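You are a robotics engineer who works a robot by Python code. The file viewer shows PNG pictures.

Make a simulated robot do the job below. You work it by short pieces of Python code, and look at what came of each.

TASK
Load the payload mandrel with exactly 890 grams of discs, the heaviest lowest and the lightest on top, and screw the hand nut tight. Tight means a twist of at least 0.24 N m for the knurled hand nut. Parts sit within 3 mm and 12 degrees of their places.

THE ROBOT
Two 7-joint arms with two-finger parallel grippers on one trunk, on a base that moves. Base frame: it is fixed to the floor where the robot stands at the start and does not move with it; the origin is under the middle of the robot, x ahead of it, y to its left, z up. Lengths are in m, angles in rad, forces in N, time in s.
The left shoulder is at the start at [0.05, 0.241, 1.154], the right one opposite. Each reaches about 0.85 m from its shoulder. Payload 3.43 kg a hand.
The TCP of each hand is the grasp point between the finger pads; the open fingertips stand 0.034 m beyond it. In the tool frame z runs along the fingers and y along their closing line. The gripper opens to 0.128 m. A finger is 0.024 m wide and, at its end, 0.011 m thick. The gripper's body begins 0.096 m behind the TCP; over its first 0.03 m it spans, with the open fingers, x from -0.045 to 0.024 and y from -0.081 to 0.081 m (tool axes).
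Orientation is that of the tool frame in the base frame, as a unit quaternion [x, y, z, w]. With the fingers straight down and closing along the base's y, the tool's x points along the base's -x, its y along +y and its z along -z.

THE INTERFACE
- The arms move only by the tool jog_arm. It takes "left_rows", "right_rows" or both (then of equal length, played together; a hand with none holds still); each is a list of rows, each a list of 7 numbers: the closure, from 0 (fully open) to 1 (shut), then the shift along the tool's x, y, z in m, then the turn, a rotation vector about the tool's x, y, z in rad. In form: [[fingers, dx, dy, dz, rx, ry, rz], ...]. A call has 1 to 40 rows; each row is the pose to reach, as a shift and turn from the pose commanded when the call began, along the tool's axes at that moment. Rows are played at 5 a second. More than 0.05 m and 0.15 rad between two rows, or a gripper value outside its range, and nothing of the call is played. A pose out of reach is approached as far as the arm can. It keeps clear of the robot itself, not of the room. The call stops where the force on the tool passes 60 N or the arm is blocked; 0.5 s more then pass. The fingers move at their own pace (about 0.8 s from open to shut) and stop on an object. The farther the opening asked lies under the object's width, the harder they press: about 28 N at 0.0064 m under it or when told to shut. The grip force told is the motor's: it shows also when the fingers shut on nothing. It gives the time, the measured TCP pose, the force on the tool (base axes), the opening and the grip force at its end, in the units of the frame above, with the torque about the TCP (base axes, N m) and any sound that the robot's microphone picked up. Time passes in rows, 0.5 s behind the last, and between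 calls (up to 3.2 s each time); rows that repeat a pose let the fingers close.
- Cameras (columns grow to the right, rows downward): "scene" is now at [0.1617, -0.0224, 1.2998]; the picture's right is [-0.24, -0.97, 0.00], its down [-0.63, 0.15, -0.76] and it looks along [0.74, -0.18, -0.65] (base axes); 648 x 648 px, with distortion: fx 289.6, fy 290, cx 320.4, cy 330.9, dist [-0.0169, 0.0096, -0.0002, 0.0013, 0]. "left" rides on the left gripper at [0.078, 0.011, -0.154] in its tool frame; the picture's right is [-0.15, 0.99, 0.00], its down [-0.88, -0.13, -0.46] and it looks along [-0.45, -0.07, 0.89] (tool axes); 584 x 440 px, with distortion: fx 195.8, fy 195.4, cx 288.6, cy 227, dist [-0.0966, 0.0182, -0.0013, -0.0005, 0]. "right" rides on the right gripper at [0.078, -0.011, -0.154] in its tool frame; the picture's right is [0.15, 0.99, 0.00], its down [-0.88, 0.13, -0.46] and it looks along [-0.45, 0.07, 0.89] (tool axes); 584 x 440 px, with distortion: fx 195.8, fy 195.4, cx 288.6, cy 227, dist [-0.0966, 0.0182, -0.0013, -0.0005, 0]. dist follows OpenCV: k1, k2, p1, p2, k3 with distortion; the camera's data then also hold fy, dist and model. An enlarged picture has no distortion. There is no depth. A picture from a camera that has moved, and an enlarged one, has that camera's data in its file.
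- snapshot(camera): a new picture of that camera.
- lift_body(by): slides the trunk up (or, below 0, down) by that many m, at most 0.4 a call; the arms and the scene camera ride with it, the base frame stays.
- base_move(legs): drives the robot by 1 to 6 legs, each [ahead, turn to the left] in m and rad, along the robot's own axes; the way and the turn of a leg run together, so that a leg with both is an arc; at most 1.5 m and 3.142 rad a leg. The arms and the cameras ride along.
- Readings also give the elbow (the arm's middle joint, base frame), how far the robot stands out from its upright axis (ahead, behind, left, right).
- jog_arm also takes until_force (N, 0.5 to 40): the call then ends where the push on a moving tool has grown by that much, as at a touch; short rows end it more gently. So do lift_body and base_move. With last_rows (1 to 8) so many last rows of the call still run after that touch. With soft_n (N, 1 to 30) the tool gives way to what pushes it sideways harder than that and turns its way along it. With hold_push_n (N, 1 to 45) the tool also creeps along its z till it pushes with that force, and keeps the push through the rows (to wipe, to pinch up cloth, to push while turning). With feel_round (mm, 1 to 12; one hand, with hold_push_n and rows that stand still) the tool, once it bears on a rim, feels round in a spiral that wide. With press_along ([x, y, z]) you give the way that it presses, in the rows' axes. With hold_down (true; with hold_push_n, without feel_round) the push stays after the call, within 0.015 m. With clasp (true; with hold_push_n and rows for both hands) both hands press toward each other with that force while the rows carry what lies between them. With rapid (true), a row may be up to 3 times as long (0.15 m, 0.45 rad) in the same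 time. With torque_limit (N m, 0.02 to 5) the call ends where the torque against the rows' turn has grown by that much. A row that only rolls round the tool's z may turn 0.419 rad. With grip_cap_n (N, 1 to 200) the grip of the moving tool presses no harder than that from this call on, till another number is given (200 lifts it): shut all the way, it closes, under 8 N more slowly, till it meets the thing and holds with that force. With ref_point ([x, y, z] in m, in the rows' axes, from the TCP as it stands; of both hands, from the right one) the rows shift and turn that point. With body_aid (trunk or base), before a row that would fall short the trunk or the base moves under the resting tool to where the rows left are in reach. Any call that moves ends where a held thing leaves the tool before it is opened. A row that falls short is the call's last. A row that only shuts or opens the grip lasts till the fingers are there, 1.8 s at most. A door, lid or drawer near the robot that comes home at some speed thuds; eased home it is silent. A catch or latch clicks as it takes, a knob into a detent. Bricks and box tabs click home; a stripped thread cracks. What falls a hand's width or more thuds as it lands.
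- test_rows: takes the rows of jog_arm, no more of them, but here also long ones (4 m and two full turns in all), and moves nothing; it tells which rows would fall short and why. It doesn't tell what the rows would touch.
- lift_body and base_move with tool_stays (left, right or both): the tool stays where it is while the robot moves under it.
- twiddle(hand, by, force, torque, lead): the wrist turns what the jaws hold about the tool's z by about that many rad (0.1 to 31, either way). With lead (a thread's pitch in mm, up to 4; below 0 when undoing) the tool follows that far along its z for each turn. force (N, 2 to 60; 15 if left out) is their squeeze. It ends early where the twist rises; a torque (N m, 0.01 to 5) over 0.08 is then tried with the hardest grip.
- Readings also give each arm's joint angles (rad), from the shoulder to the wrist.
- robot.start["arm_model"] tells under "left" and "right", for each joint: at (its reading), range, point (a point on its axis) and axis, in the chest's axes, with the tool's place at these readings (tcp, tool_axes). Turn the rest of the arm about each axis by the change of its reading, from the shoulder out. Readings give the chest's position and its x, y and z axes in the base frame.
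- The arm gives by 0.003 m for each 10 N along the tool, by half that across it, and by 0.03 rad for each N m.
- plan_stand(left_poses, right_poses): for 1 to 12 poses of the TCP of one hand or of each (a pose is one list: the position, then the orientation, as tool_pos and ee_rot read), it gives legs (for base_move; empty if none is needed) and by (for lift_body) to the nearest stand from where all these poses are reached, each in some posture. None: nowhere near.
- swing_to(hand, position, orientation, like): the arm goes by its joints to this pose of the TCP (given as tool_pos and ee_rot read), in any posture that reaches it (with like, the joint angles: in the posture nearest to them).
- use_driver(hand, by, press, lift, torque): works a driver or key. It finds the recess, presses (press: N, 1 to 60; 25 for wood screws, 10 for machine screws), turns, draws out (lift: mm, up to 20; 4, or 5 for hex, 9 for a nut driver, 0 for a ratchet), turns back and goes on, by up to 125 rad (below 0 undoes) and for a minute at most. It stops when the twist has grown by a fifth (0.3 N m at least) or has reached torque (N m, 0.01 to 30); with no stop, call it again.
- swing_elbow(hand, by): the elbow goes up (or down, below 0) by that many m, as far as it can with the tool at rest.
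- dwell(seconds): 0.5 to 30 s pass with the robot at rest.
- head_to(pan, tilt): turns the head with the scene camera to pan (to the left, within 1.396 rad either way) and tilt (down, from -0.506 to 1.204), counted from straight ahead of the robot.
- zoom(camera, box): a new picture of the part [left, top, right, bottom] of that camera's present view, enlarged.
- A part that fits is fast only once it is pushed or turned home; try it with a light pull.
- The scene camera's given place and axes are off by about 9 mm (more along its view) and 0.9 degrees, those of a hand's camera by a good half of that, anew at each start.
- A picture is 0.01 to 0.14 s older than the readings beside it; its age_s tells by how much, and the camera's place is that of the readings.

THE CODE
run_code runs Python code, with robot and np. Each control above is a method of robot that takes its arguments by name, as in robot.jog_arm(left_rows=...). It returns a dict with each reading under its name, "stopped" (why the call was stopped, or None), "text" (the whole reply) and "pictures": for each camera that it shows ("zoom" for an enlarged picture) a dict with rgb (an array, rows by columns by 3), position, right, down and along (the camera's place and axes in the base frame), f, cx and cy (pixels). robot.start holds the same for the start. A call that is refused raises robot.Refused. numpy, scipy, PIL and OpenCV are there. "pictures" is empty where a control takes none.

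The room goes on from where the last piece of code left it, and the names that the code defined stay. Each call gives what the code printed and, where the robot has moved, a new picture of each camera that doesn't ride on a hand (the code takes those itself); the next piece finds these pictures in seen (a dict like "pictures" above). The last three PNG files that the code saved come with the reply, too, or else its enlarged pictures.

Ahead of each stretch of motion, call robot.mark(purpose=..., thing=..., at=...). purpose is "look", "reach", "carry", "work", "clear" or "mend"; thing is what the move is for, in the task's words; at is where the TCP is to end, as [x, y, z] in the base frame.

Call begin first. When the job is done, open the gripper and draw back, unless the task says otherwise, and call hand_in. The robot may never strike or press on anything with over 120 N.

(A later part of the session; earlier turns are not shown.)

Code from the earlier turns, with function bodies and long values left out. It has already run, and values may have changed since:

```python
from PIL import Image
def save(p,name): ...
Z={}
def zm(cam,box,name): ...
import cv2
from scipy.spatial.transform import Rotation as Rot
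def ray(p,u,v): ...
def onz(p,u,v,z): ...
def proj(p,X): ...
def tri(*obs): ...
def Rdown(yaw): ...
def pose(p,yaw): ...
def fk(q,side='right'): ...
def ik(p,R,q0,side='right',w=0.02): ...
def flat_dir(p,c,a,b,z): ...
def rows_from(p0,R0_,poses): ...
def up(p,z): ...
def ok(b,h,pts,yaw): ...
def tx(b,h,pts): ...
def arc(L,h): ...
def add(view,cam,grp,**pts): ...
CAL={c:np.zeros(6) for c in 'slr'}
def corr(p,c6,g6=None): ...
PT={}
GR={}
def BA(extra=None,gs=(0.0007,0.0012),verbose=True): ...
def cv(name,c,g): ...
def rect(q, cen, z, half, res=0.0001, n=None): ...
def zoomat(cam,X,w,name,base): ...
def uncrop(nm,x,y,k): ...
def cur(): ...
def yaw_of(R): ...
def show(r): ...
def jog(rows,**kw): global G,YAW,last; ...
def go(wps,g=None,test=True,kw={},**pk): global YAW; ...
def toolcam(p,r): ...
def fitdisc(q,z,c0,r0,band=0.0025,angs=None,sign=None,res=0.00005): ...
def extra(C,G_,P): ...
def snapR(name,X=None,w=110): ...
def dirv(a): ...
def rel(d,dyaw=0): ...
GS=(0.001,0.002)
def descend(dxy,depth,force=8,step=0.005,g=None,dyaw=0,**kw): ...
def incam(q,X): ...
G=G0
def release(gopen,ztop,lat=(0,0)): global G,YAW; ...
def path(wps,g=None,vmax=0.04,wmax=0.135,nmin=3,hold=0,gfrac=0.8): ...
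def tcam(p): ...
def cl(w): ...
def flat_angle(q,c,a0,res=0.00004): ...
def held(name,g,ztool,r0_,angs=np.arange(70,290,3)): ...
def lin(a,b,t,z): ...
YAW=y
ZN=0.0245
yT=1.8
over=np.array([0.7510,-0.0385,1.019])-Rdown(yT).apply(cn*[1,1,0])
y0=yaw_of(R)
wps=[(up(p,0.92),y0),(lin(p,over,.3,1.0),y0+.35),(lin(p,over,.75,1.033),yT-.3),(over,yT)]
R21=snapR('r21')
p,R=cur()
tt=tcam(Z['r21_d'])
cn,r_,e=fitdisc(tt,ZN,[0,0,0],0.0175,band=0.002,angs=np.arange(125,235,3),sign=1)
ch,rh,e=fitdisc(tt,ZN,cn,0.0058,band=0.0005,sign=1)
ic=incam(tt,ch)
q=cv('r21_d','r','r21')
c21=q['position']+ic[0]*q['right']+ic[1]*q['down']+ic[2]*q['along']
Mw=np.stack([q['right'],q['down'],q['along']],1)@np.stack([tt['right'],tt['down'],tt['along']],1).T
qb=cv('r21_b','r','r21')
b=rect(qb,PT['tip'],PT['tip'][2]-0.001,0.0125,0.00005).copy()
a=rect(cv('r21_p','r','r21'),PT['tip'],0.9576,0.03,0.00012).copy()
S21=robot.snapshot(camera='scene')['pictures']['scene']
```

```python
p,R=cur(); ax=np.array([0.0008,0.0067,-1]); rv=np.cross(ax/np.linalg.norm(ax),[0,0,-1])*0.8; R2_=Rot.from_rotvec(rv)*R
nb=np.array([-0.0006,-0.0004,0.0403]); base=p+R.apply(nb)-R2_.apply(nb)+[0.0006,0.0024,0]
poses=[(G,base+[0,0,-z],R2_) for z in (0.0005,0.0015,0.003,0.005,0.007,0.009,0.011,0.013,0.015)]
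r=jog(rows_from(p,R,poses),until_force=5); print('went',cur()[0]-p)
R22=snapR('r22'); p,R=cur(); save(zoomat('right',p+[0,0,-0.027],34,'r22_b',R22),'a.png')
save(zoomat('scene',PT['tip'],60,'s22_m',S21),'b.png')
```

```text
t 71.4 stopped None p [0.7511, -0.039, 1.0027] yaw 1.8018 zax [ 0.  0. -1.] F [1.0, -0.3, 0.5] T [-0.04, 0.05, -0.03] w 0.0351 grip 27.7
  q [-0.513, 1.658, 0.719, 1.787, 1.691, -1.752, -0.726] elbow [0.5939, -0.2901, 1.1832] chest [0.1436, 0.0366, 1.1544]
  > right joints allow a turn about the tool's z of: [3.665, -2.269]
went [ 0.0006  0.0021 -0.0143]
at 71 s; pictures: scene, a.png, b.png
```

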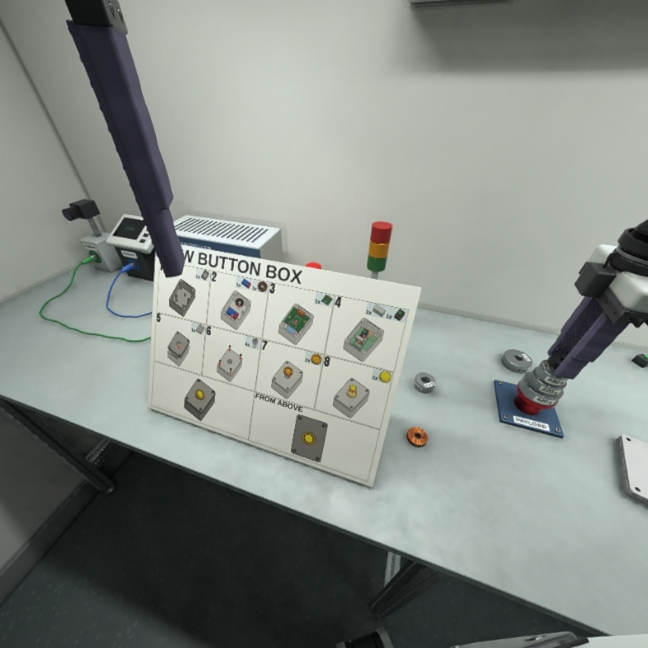

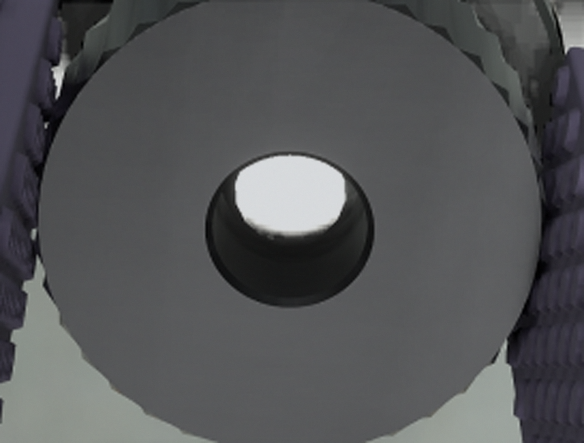

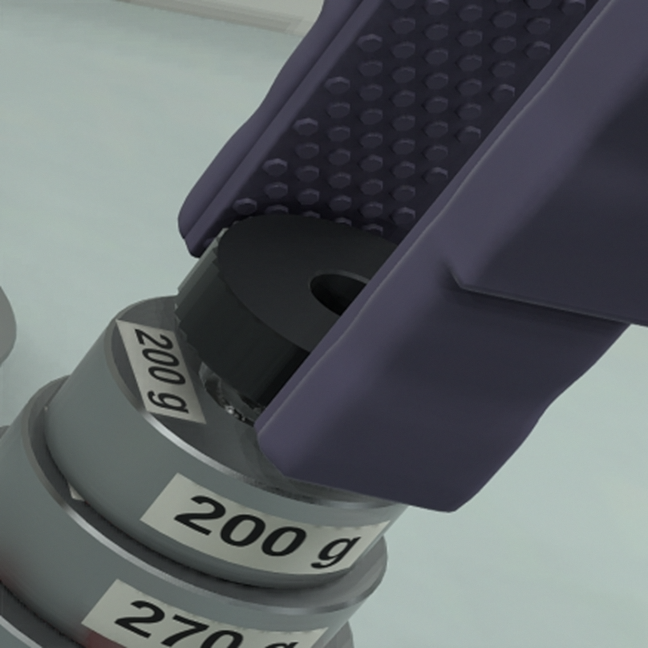

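```python
robot.mark(purpose='work',thing='hand nut',at=[0.751,-0.039,0.998])
p,R=cur()
angs=[0,0,0.1]+list(np.arange(0.35,3.2,0.28))+[3.3]
rows=[[G,0,0,0,0,0,float(a)] for a in angs]
r=jog(rows,hold_push_n=5,torque_limit=0.2); YAW-=3.3; print('went',cur()[0]-p)
R23=snapR('r23'); p,R=cur(); save(zoomat('right',p+[0,0,-0.027],34,'r23_b',R23),'a.png')
save(zoomat('scene',PT['tip'],60,'s23_m',S21),'b.png')
```

```text
t 74.9 stopped None p [0.7518, -0.0376, 1.002] yaw -1.5015 zax [ 0.0015 -0.0014 -1.    ] F [0.8, -0.6, 3.3] T [-0.01, 0.0, 0.05] w 0.0351 grip 27.5
  q [-0.365, 1.682, 0.545, 1.787, 1.712, -1.721, 2.574] elbow [0.5941, -0.2883, 1.1886] chest [0.1433, 0.0366, 1.1544]
  > right joints allow a turn about the tool's z of: [0.349, -5.585]
went [ 0.0007  0.0014 -0.0007]
at 75 s; pictures: scene, a.png, b.png
```

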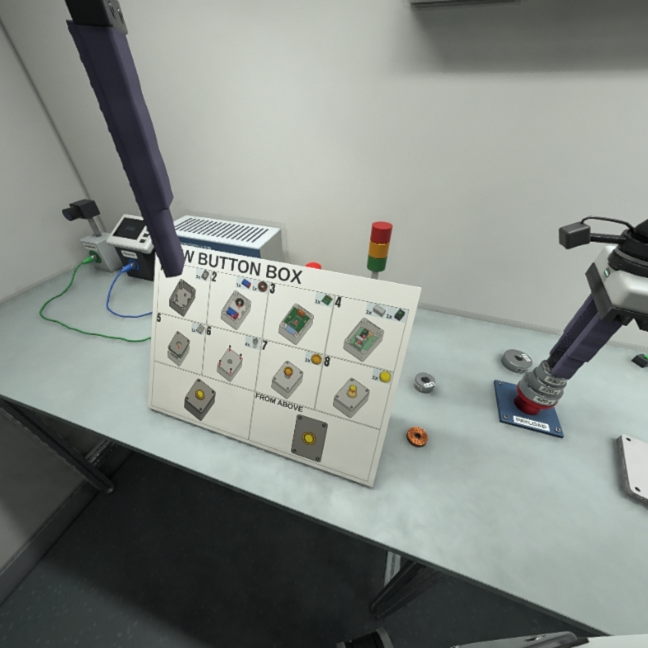

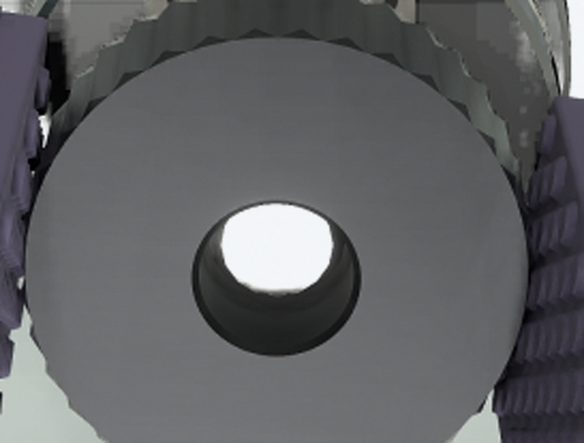

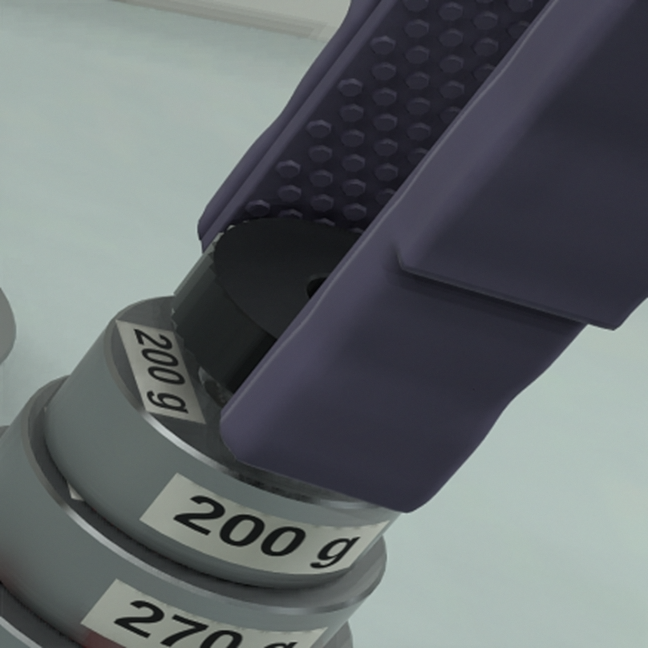

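```python
p,R=cur()
r=robot.twiddle(hand='right',by=24,force=15,torque=0.36,lead=1.5); last=r; show(r); print('went',cur()[0]-p)
R24=snapR('r24'); p,R=cur(); save(zoomat('right',p+[0,0,-0.027],70,'r24_b',R24),'a.png')
save(zoomat('scene',PT['tip'],60,'s24_m',S21),'b.png')
```

```text
t 133.2 stopped None p [0.7508, -0.0367, 0.9983] yaw -1.5043 zax [ 0.0013  0.0043 -1.    ] F [0.4, -0.7, 0.3] T [-0.01, -0.06, -0.03] w 0.0548 grip 0.0
  q [-0.047, 1.939, 0.0, 1.792, 1.922, -1.442, 2.51] elbow [0.575, -0.2816, 1.2662] chest [0.1435, 0.0367, 1.1544]
  > fingers rolled: 15.708
  > strokes: 6
went [-0.001   0.0009 -0.0037]
at 133 s; pictures: scene, a.png, b.png
```

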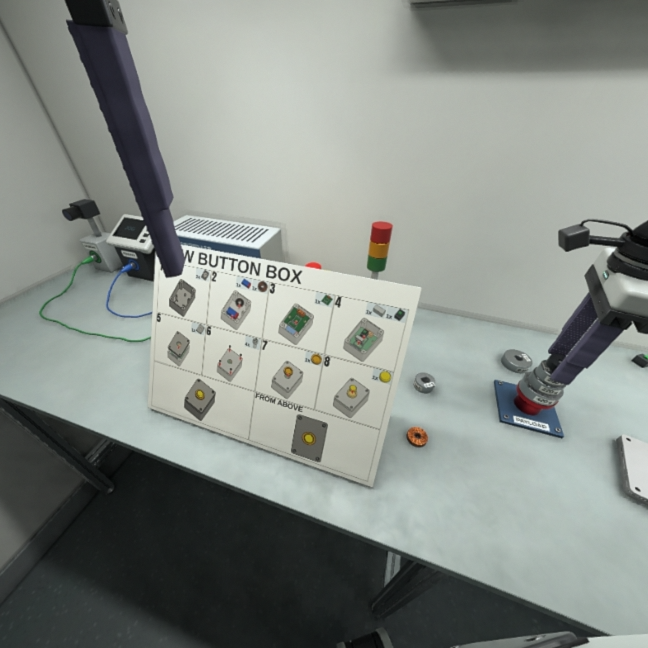

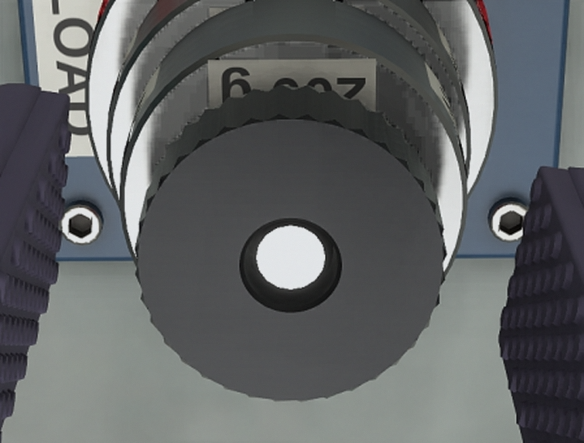

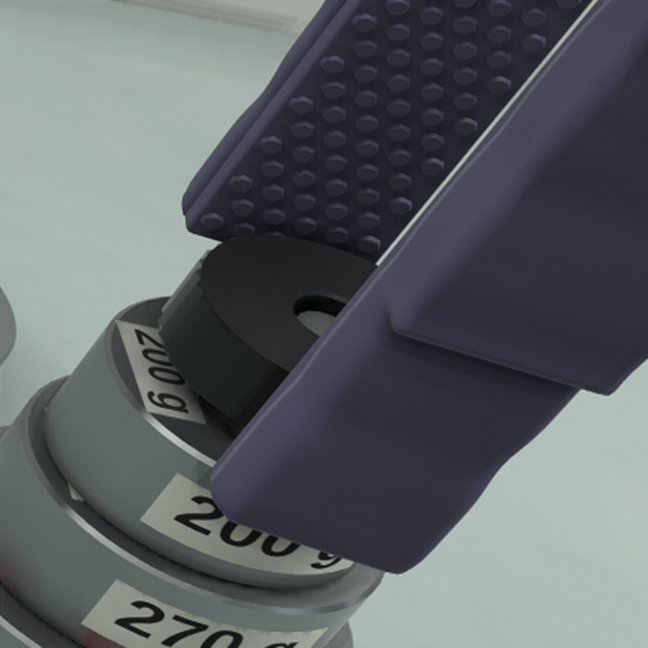

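```python
print([l for l in r['text'].split('\n') if not l.startswith('left')])
tt=tcam(Z['r24_b'])
for zt in (0.0235,0.0245,0.0255):
    ch,rh,e=fitdisc(tt,zt,[-0.001,0,0],0.0059,band=0.001,sign=1); print('hole',ch,rh,e)
for dz_ in (0.0015,0.002,0.0025,0.003):
    print(dz_,fitdisc(tt,0.0245+dz_,[-0.001,0,0],0.004,band=0.001,sign=-1))
```

```text
['clock: 133.2', 'right_tool_pos: [0.7508, -0.0367, 0.9983]', 'right_ee_rot: [0.683, 0.73, 0.002, -0.001]', 'right_contact_force: [0.4, -0.7, 0.3]', 'right_mean force: [0.35, -0.21, 0.18]', 'right_ft_torque: [-0.01, -0.06, -0.03]', 'right_gripper_width: 0.0548', 'right_grip_force: 0.0', 'right_joint angles: [-0.047, 1.939, 0.0, 1.792, 1.922, -1.442, 2.51]', 'right_elbow: [0.575, -0.2816, 1.2662]', 'trunk travel left (down, up): [-0.326, 0.075]', 'robot x, y, heading: [0.1496, 0.0392, 0.795]', 'stands out: [0.436, 0.28, 0.414, 0.595]', 'chest position: [0.1435, 0.0367, 1.1544]', 'chest axes: [[0.6993, 0.7148, 0.0], [-0.7148, 0.6993, 0.0], [0.0, 0.0, 1.0]]', 'head pan, tilt: [-0.239, 0.707]', 'fingers rolled: 15.708', 'strokes: 6']
hole [-0.0001 -0.0004  0.0235] 0.005855423844832378 4.572085287704846e-06
hole [-0.0005 -0.0003  0.0245] 0.00589122864991988 5.559227050427537e-07
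hole [-0.0009 -0.0003  0.0255] 0.00592373389196388 2.1017652609418673e-06
0.0015 (array([-0.0001, -0.0004,  0.026 ]), np.float64(0.003960601957589915), 5.925336523530771e-06)
0.002 (array([-0.0003, -0.0004,  0.0265]), np.float64(0.003974526690080037), 4.869375153472317e-06)
0.0025 (array([-0.0005, -0.0003,  0.027 ]), np.float64(0.00398561407342823), 5.916047182101883e-06)
0.003 (array([-0.0008, -0.0003,  0.0275]), np.float64(0.003996347132274257), 6.189673239049773e-06)
at 133 s; pictures: none, as the robot has not moved
```

```python
p,R=cur()
r=robot.twiddle(hand='right',by=6,force=15,torque=0.36,lead=1.5); last=r; show(r); print('went',cur()[0]-p)
R25=snapR('r25'); p,R=cur(); save(zoomat('right',p+[0,0,-0.027],70,'r25_b',R25),'a.png')
save(zoomat('scene',PT['tip'],60,'s25_m',S21),'b.png')
tt=tcam(Z['r25_b']); ch,rh,e=fitdisc(tt,0.0245,[-0.001,0,0],0.0059,band=0.001,sign=1); print('hole',ch,rh,e)
for dz_ in (0.0015,0.002,0.0025):
    print(dz_,fitdisc(tt,0.0245+dz_,ch,0.004,band=0.001))
```

```text
t 160.7 stopped None p [0.7507, -0.0393, 0.9973] yaw -1.2326 zax [ 0.  0. -1.] F [0.6, 0.1, -1.0] T [0.02, 0.0, 0.04] w 0.0548 grip 0.1
  q [-0.054, 1.911, 0.026, 1.791, 1.895, -1.468, 2.246] elbow [0.5772, -0.2839, 1.2576] chest [0.1435, 0.0367, 1.1544]
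  > fingers rolled: 6.004
  > strokes: 3
went [-0.0001 -0.0026 -0.001 ]
hole [-0.0009 -0.      0.0245] 0.005701452536420292 0.00041140232425870924
0.0015 (array([-0.0008, -0.0003,  0.026 ]), np.float64(0.0052102820802682305), 0.00019023215942124382)
0.002 (array([ 0.0003, -0.0006,  0.0265]), np.float64(0.004006905629995432), 1.2521987438996168e-05)
0.0025 (array([ 0.    , -0.0006,  0.027 ]), np.float64(0.004020048832819035), 4.552789898890162e-05)
at 161 s; pictures: scene, a.png, b.png
```

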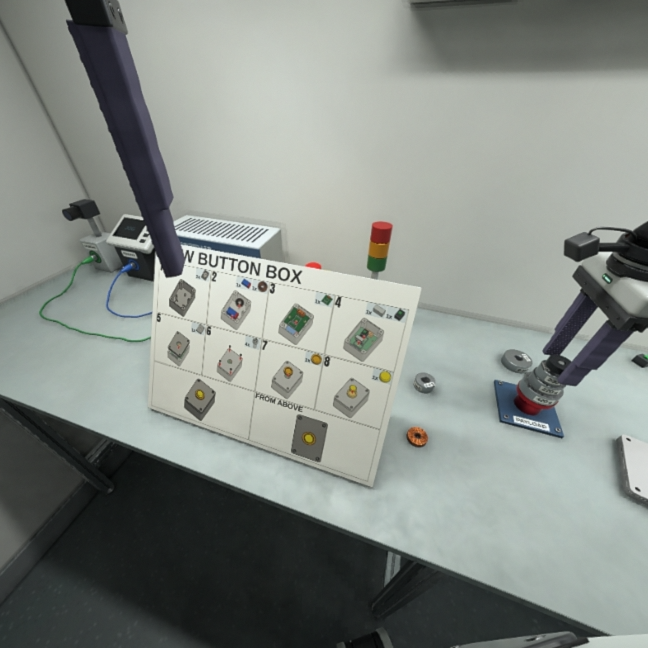

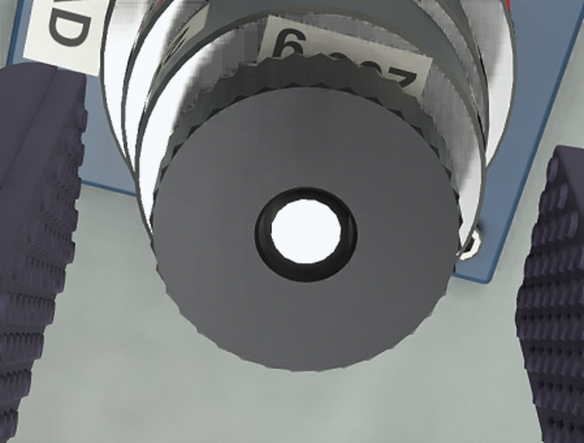

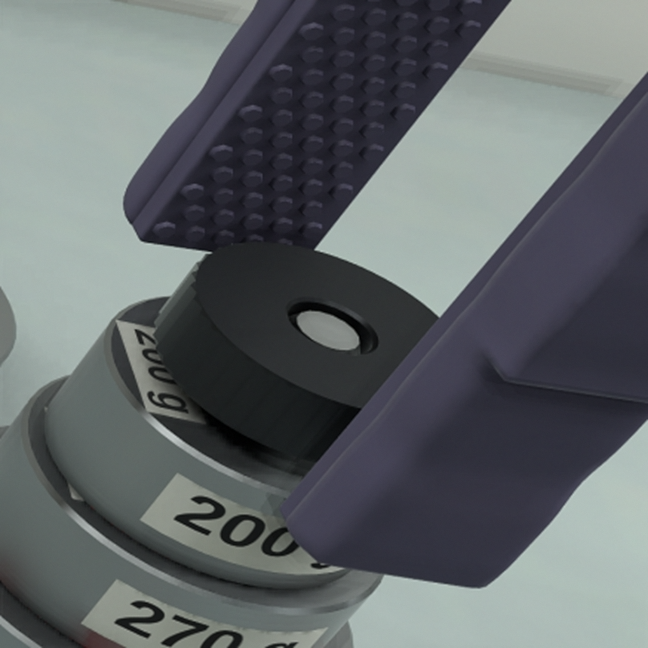

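```python
save(zoomat('scene',PT['tip']-[0,0,.01],36,'s25_c',S21),'a.png')
im=Z['s25_c']['rgb'].astype(float); Image.fromarray(np.clip(255*(im/255)**0.5,0,255).astype('uint8')).save('a.png')
im=Z['s17_n']['rgb'].astype(float); Image.fromarray(np.clip(255*(im/255)**0.5,0,255).astype('uint8')).save('b.png')
ch,rh,e=fitdisc(tt,0.0245,[0.001,-0.0005,0],0.0059,band=0.0006,sign=1); print('hole',ch,rh,e)
for dz_ in (0.0005,0.001,0.0015): print(dz_,fitdisc(tt,0.0245+dz_,ch,0.004,band=0.0006,sign=-1))
```

```text
hole [ 0.0007 -0.0007  0.0245] 0.005894625934021192 3.5053462124454322e-06
0.0005 (array([ 0.0009, -0.0007,  0.025 ]), np.float64(0.003973758948637035), 4.406812263634593e-06)
0.001 (array([ 0.0007, -0.0007,  0.0255]), np.float64(0.003984681432762161), 4.315078062803145e-06)
0.0015 (array([ 0.0005, -0.0007,  0.026 ]), np.float64(0.003994700720137532), 3.9600426213429445e-05)
at 161 s; pictures: a.png, b.png
```

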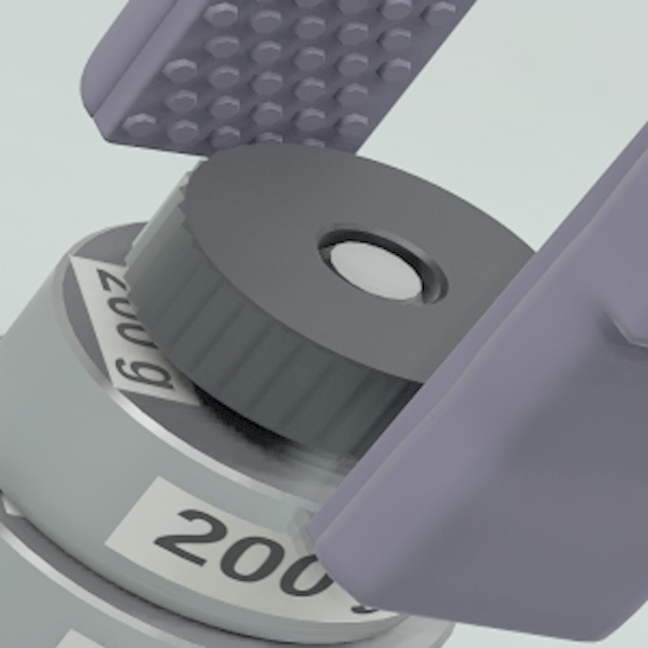

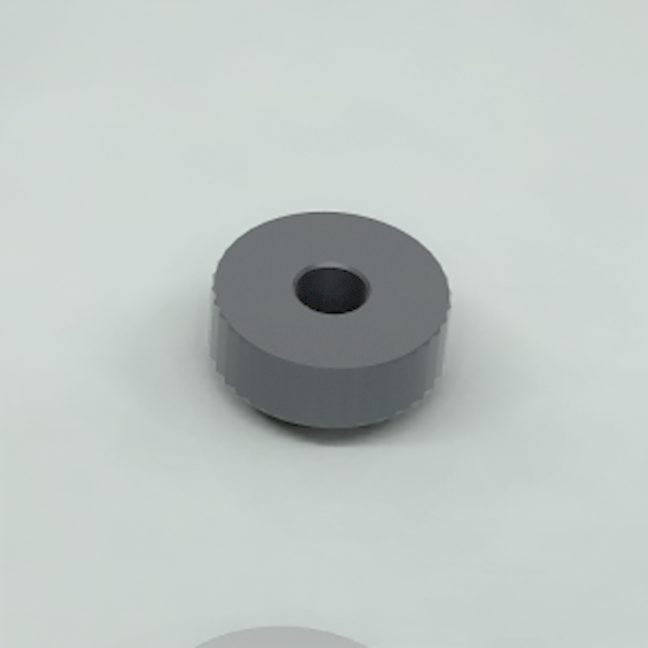

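```python
p,R=cur()
r=robot.twiddle(hand='right',by=7.5,force=15,torque=0.36,lead=1.5); last=r; show(r); print('went',cur()[0]-p)
R26=snapR('r26'); p,R=cur(); save(zoomat('right',p+[0,0,-0.027],70,'r26_b',R26),'a.png')
save(zoomat('scene',PT['tip'],60,'s26_m',S21),'b.png')
```

```text
t 202.1 stopped None p [0.7517, -0.0382, 0.995] yaw 0.7131 zax [ 0.0049  0.004  -1.    ] F [-0.5, -0.3, 1.1] T [0.01, -0.04, 0.0] w 0.0548 grip 0.1
  q [-0.079, 1.806, 0.131, 1.798, 1.808, -1.559, 0.333] elbow [0.585, -0.288, 1.2286] chest [0.1435, 0.0367, 1.1544]
  > fingers rolled: 7.505
  > strokes: 4
went [ 0.001   0.0011 -0.0023]
at 202 s; pictures: scene, a.png, b.png
```

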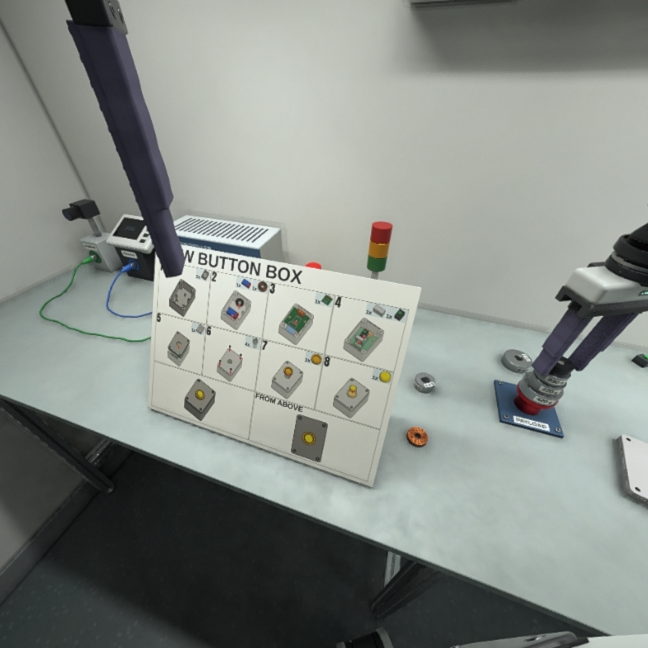

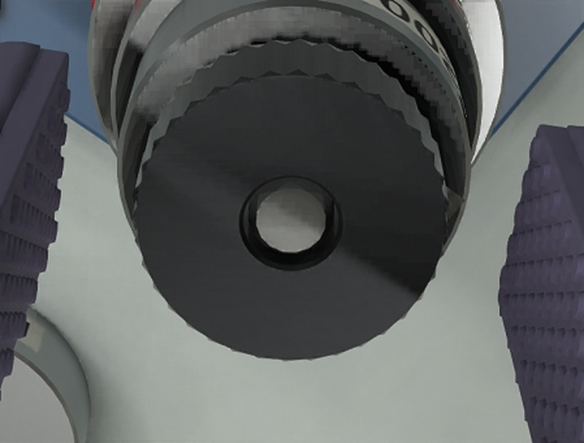

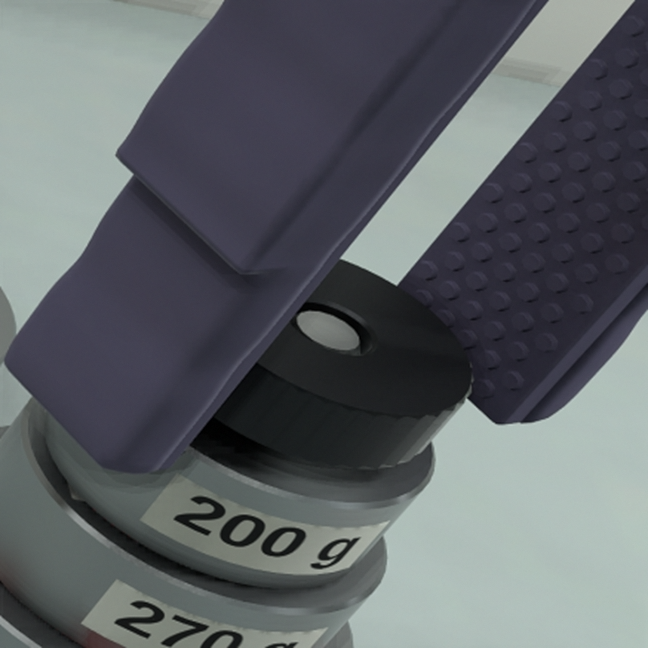

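```python
print([l for l in r['text'].split('\n') if not l.startswith('left')])
tt=tcam(Z['r26_b'])
for zt in (0.022,0.023,0.024):
    c0=onz(tt,291,224,zt); ch,rh,e=fitdisc(tt,zt,c0,0.0059,band=0.0005,sign=1); print('hole',ch,rh,e)
zt=0.023; ch,rh,e=fitdisc(tt,zt,onz(tt,291,224,zt),0.0059,band=0.0005,sign=1)
for dz_ in (0,0.0005,0.001): print(dz_,fitdisc(tt,zt+dz_,ch,0.004,band=0.0005,sign=-1))
a=Z['s25_m']['rgb'][240:480,200:480].astype(float); b=Z['s26_m']['rgb'][240:480,200:480].astype(float)
Image.fromarray(np.clip(255*(np.hstack([a,b])/255)**0.5,0,255).astype('uint8')).resize((1680,720),Image.LANCZOS).save('a.png')
```

```text
['clock: 202.1', 'right_tool_pos: [0.7517, -0.0382, 0.995]', 'right_ee_rot: [-0.349, 0.937, 0.001, 0.003]', 'right_contact_force: [-0.5, -0.3, 1.1]', 'right_mean force: [0.07, 0.0, -0.11]', 'right_ft_torque: [0.01, -0.04, 0.0]', 'right_gripper_width: 0.0548', 'right_grip_force: 0.1', 'right_joint angles: [-0.079, 1.806, 0.131, 1.798, 1.808, -1.559, 0.333]', 'right_elbow: [0.585, -0.288, 1.2286]', 'trunk travel left (down, up): [-0.326, 0.075]', 'robot x, y, heading: [0.1496, 0.0392, 0.795]', 'stands out: [0.418, 0.28, 0.414, 0.604]', 'chest position: [0.1435, 0.0367, 1.1544]', 'chest axes: [[0.6993, 0.7148, 0.0], [-0.7148, 0.6993, 0.0], [0.0, 0.0, 1.0]]', 'head pan, tilt: [-0.239, 0.707]', 'fingers rolled: 7.505', 'strokes: 4']
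hole [ 0.0006 -0.0004  0.022 ] 0.005871004493138368 3.400753968808151e-06
hole [ 0.0002 -0.0004  0.023 ] 0.005906097080154621 2.615730136547225e-06
hole [-0.0002 -0.0003  0.024 ] 0.0059418606313689235 2.4566927819126387e-06
0 (array([ 0.0006, -0.0004,  0.023 ]), np.float64(0.003957596761893669), 2.6161884579957266e-06)
0.0005 (array([ 0.0004, -0.0004,  0.0235]), np.float64(0.0039685549199261014), 2.3672401813041796e-06)
0.001 (array([ 0.0002, -0.0004,  0.024 ]), np.float64(0.003981059213523285), 3.786883242109639e-06)
at 202 s; pictures: a.png
```

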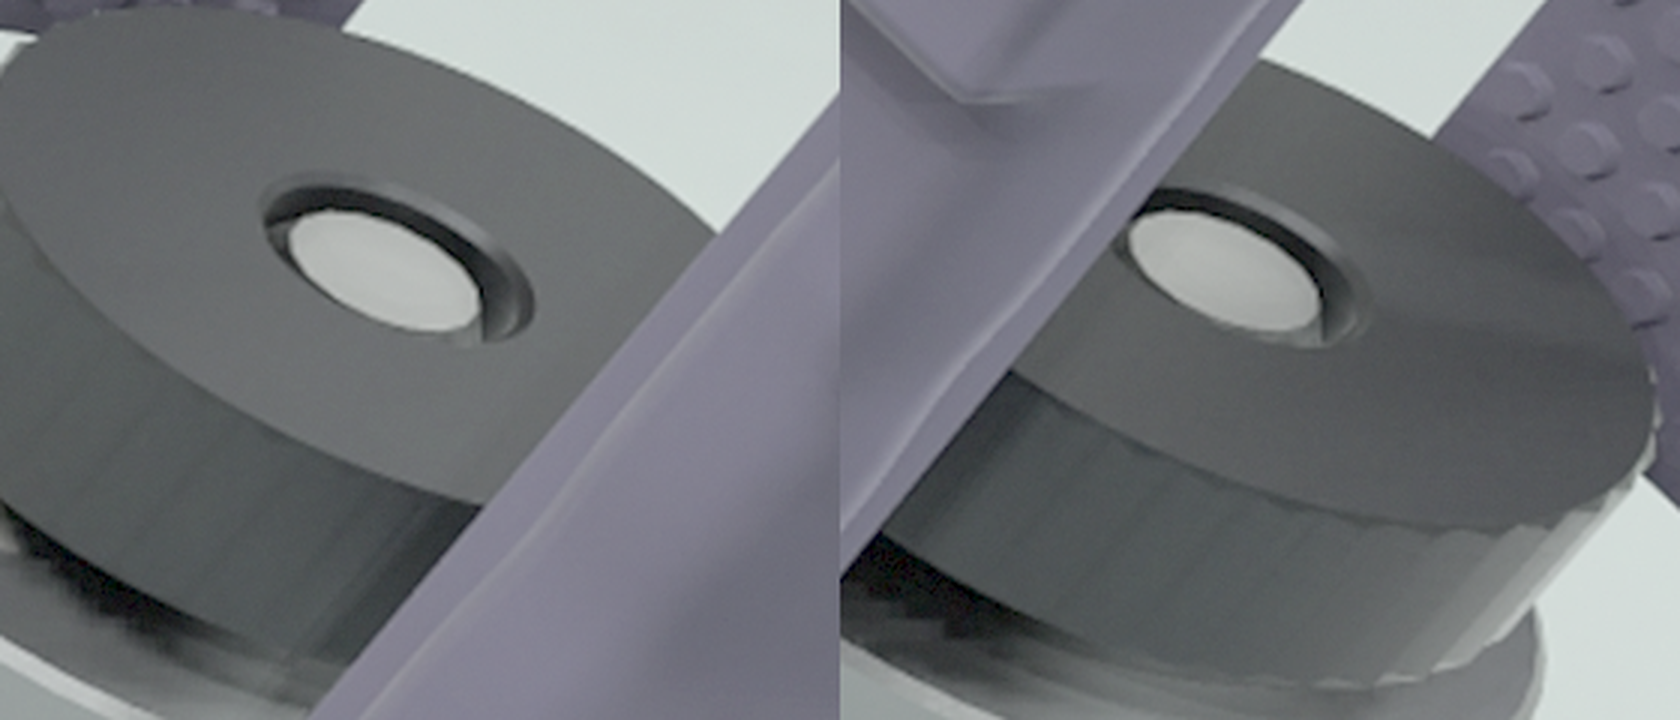

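```python
robot.mark(purpose='work',thing='hand nut',at=[0.7517,-0.0382,0.995])
Z['pre_turn']=zoomat('right',cur()[0]+[0,0,-0.027],50,'pre_turn',R26)
G=cl(0.0548)
rows=[[cl(w),0,0,0,0,0,0] for w in (0.046,0.040,0.036,0.032)]+[[1.0,0,0,0,0,0,0]]*2+[[1.0,0,0,0,0,0,float(a)] for a in (0.03,0.06,0.09,0.12,0.15,0.18,0.21,0.24)]
r=jog(rows,torque_limit=0.36)
zoomat('right',cur()[0]+[0,0,-0.027],50,'post_turn',robot.snapshot(camera='right')['pictures']['right'])
Image.fromarray(np.clip(255*(np.hstack([Z['pre_turn']['rgb'],Z['post_turn']['rgb']])/255.)**0.6,0,255).astype('uint8')).save('a.png')
```

```text
t 204.3 stopped stopped in row 8 (right hand): the torque grew by the amount asked; the commanded pose is now the measured one p [0.7517, -0.0382, 0.995] yaw 0.696 zax [ 0.005   0.0039 -1.    ] F [-0.5, 0.5, 0.0] T [0.05, 0.02, -0.31] w 0.0343 grip 27.3
  q [-0.079, 1.808, 0.129, 1.798, 1.81, -1.559, 0.349] elbow [0.585, -0.288, 1.2286] chest [0.1434, 0.0367, 1.1544]
  > right joints allow a turn about the tool's z of: [3.142, -3.316]
  > stopped in row 8 (right hand): the torque grew by the amount asked; the commanded pose is now the measured one
at 204 s; pictures: scene, a.png
```

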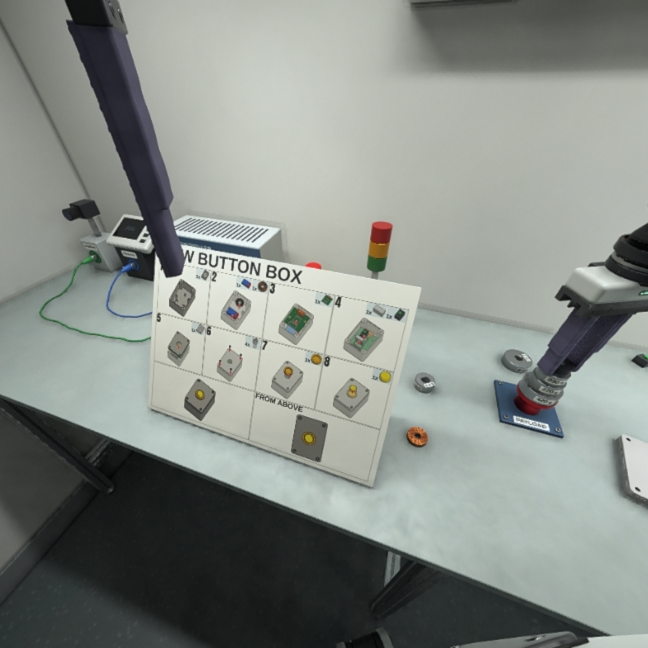

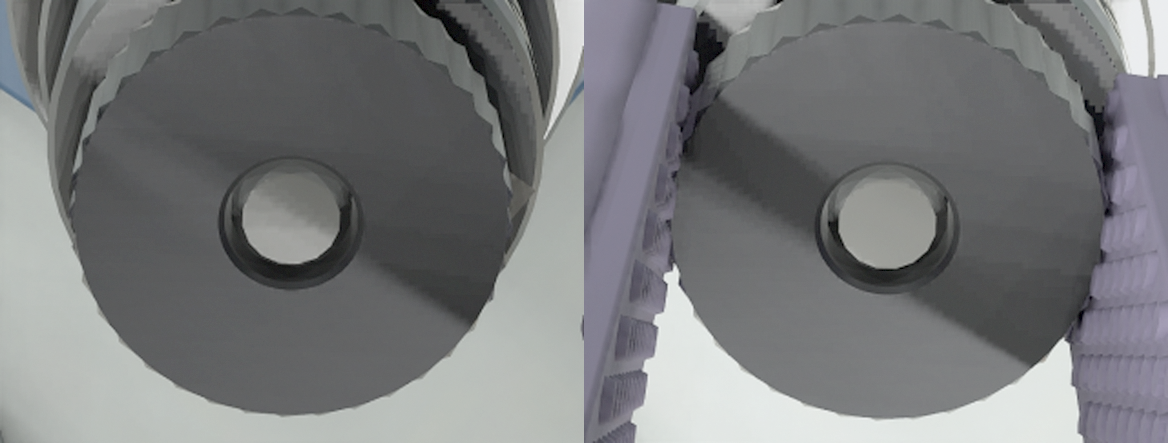

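```python
rows=[[1.0,0,0,0,0,0,a] for a in (0.008,0.016,0.024,0.024,0.024)]
r=jog(rows)
```

```text
t 205.4 stopped None p [0.7517, -0.0382, 0.995] yaw 0.6941 zax [ 0.0031  0.0032 -1.    ] F [1.2, 0.0, 0.6] T [0.03, 0.06, 0.39] w 0.0343 grip 27.8
  q [-0.079, 1.808, 0.129, 1.798, 1.81, -1.559, 0.353] elbow [0.585, -0.288, 1.2286] chest [0.1435, 0.0366, 1.1544]
  > right joints allow a turn about the tool's z of: [3.142, -3.316]
at 205 s; pictures: scene
```

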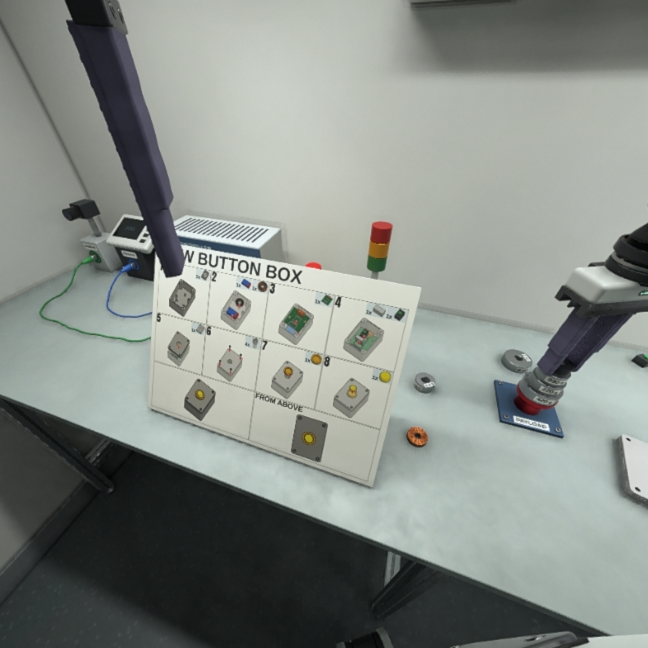

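```python
p,R=cur(); YAW=yaw_of(R); end=p+[-0.05,-0.03,0.11]
robot.mark(purpose='clear',thing='hand nut',at=list(map(float,end)))
G=cl(0.06)
rows,y,_=path([(up(p,1.035),YAW),(end,YAW)],g=0.2,vmax=0.03)
rows=[[cl(0.06),0,0,0,0,0,0]]+rows
t=robot.test_rows(right_rows=rows)['text']; print(t)
if 'every' in t: r=jog(rows)
S=robot.snapshot(camera='scene')['pictures']['scene']
save(zoomat('scene',PT['tip']-[0,0,.045],100,'fin',S),'a.png')
RF=snapR('rf'); Image.fromarray(RF['rgb']).resize((1168,880),Image.LANCZOS).save('b.png')
save(zoomat('right',PT['tip']-[0,0,.02],80,'finr',RF),'c.png')
```

```text
every row is in reach
t 207.9 stopped None p [0.7017, -0.0677, 1.1031] yaw 0.6852 zax [ 0.0087  0.0052 -0.9999] F [0.1, 0.9, 0.2] T [-0.04, 0.01, 0.01] w 0.1024 grip 0.0
  q [0.361, 1.984, -0.063, 1.862, 2.037, -1.742, 0.354] elbow [0.5351, -0.312, 1.2781] chest [0.1424, 0.0357, 1.1541]
  > right joints allow a turn about the tool's z of: [2.967, -3.316]
at 208 s; pictures: scene, a.png, b.png, c.png
```

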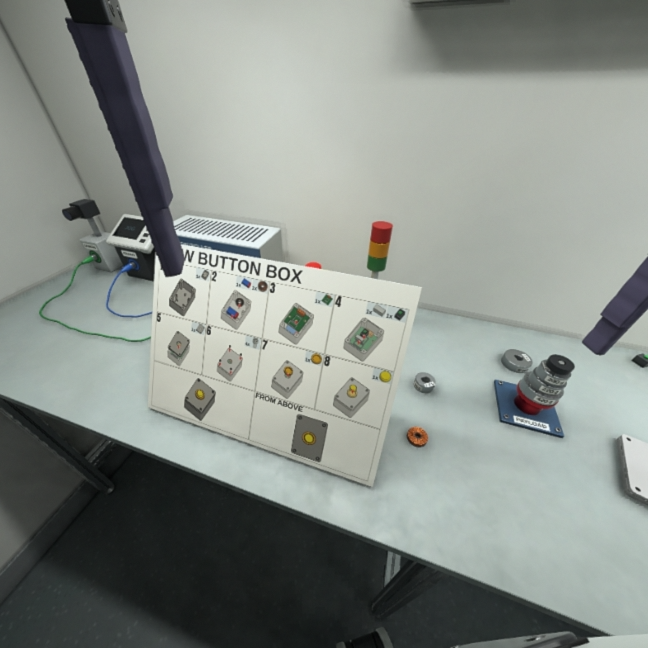

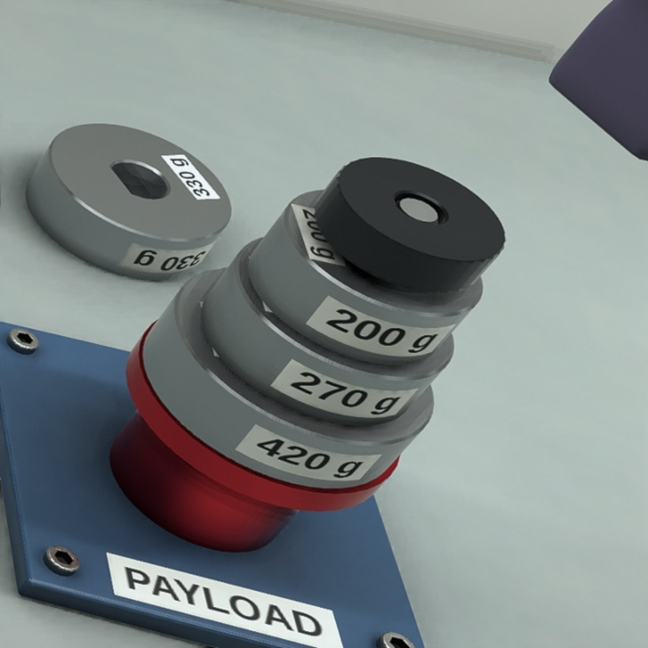

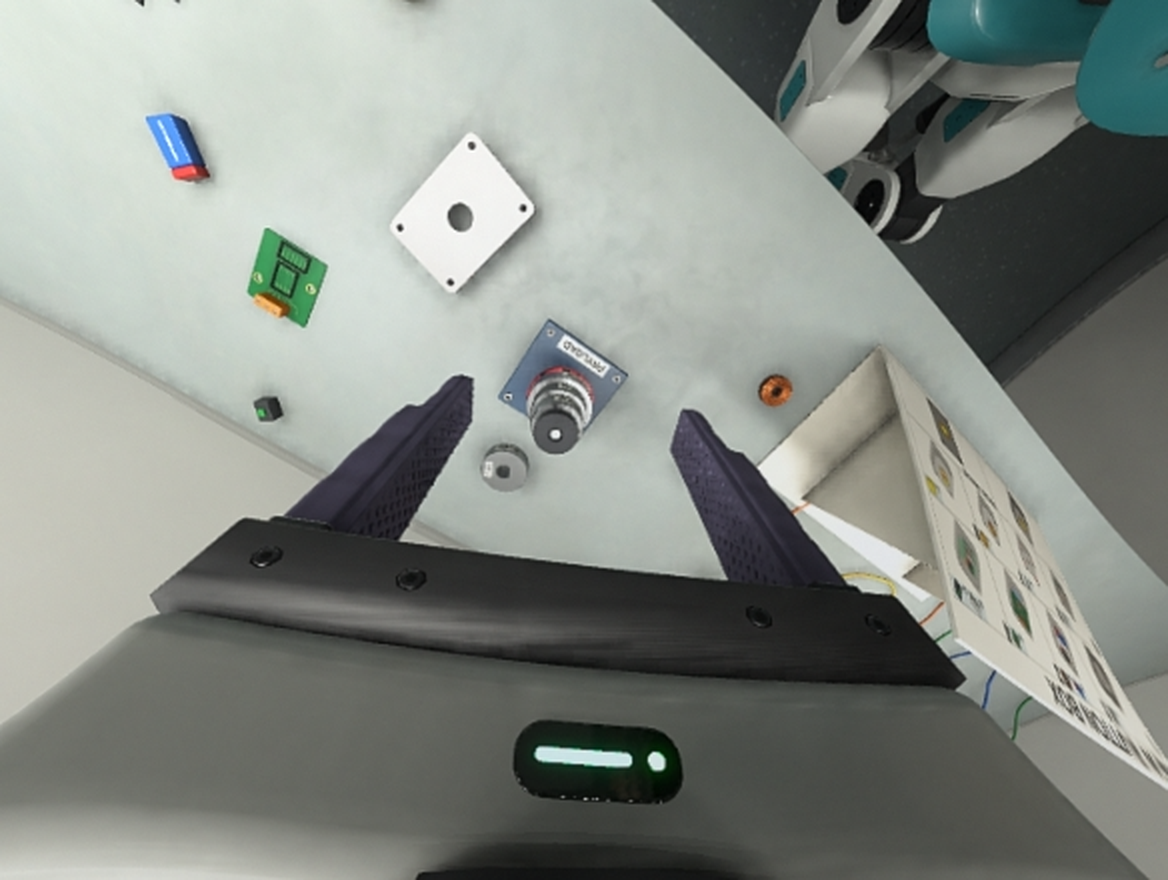

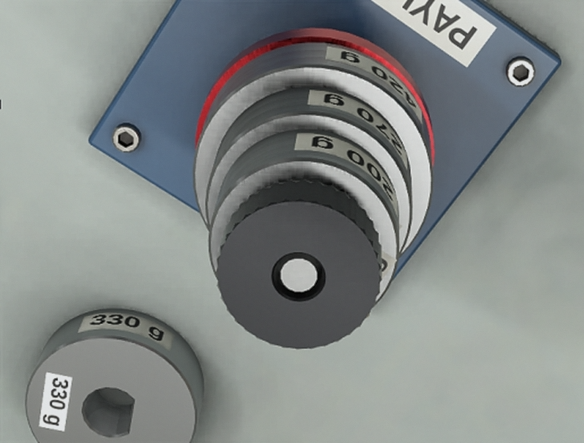

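Request:
hand_in()

```text
Handed in.
```

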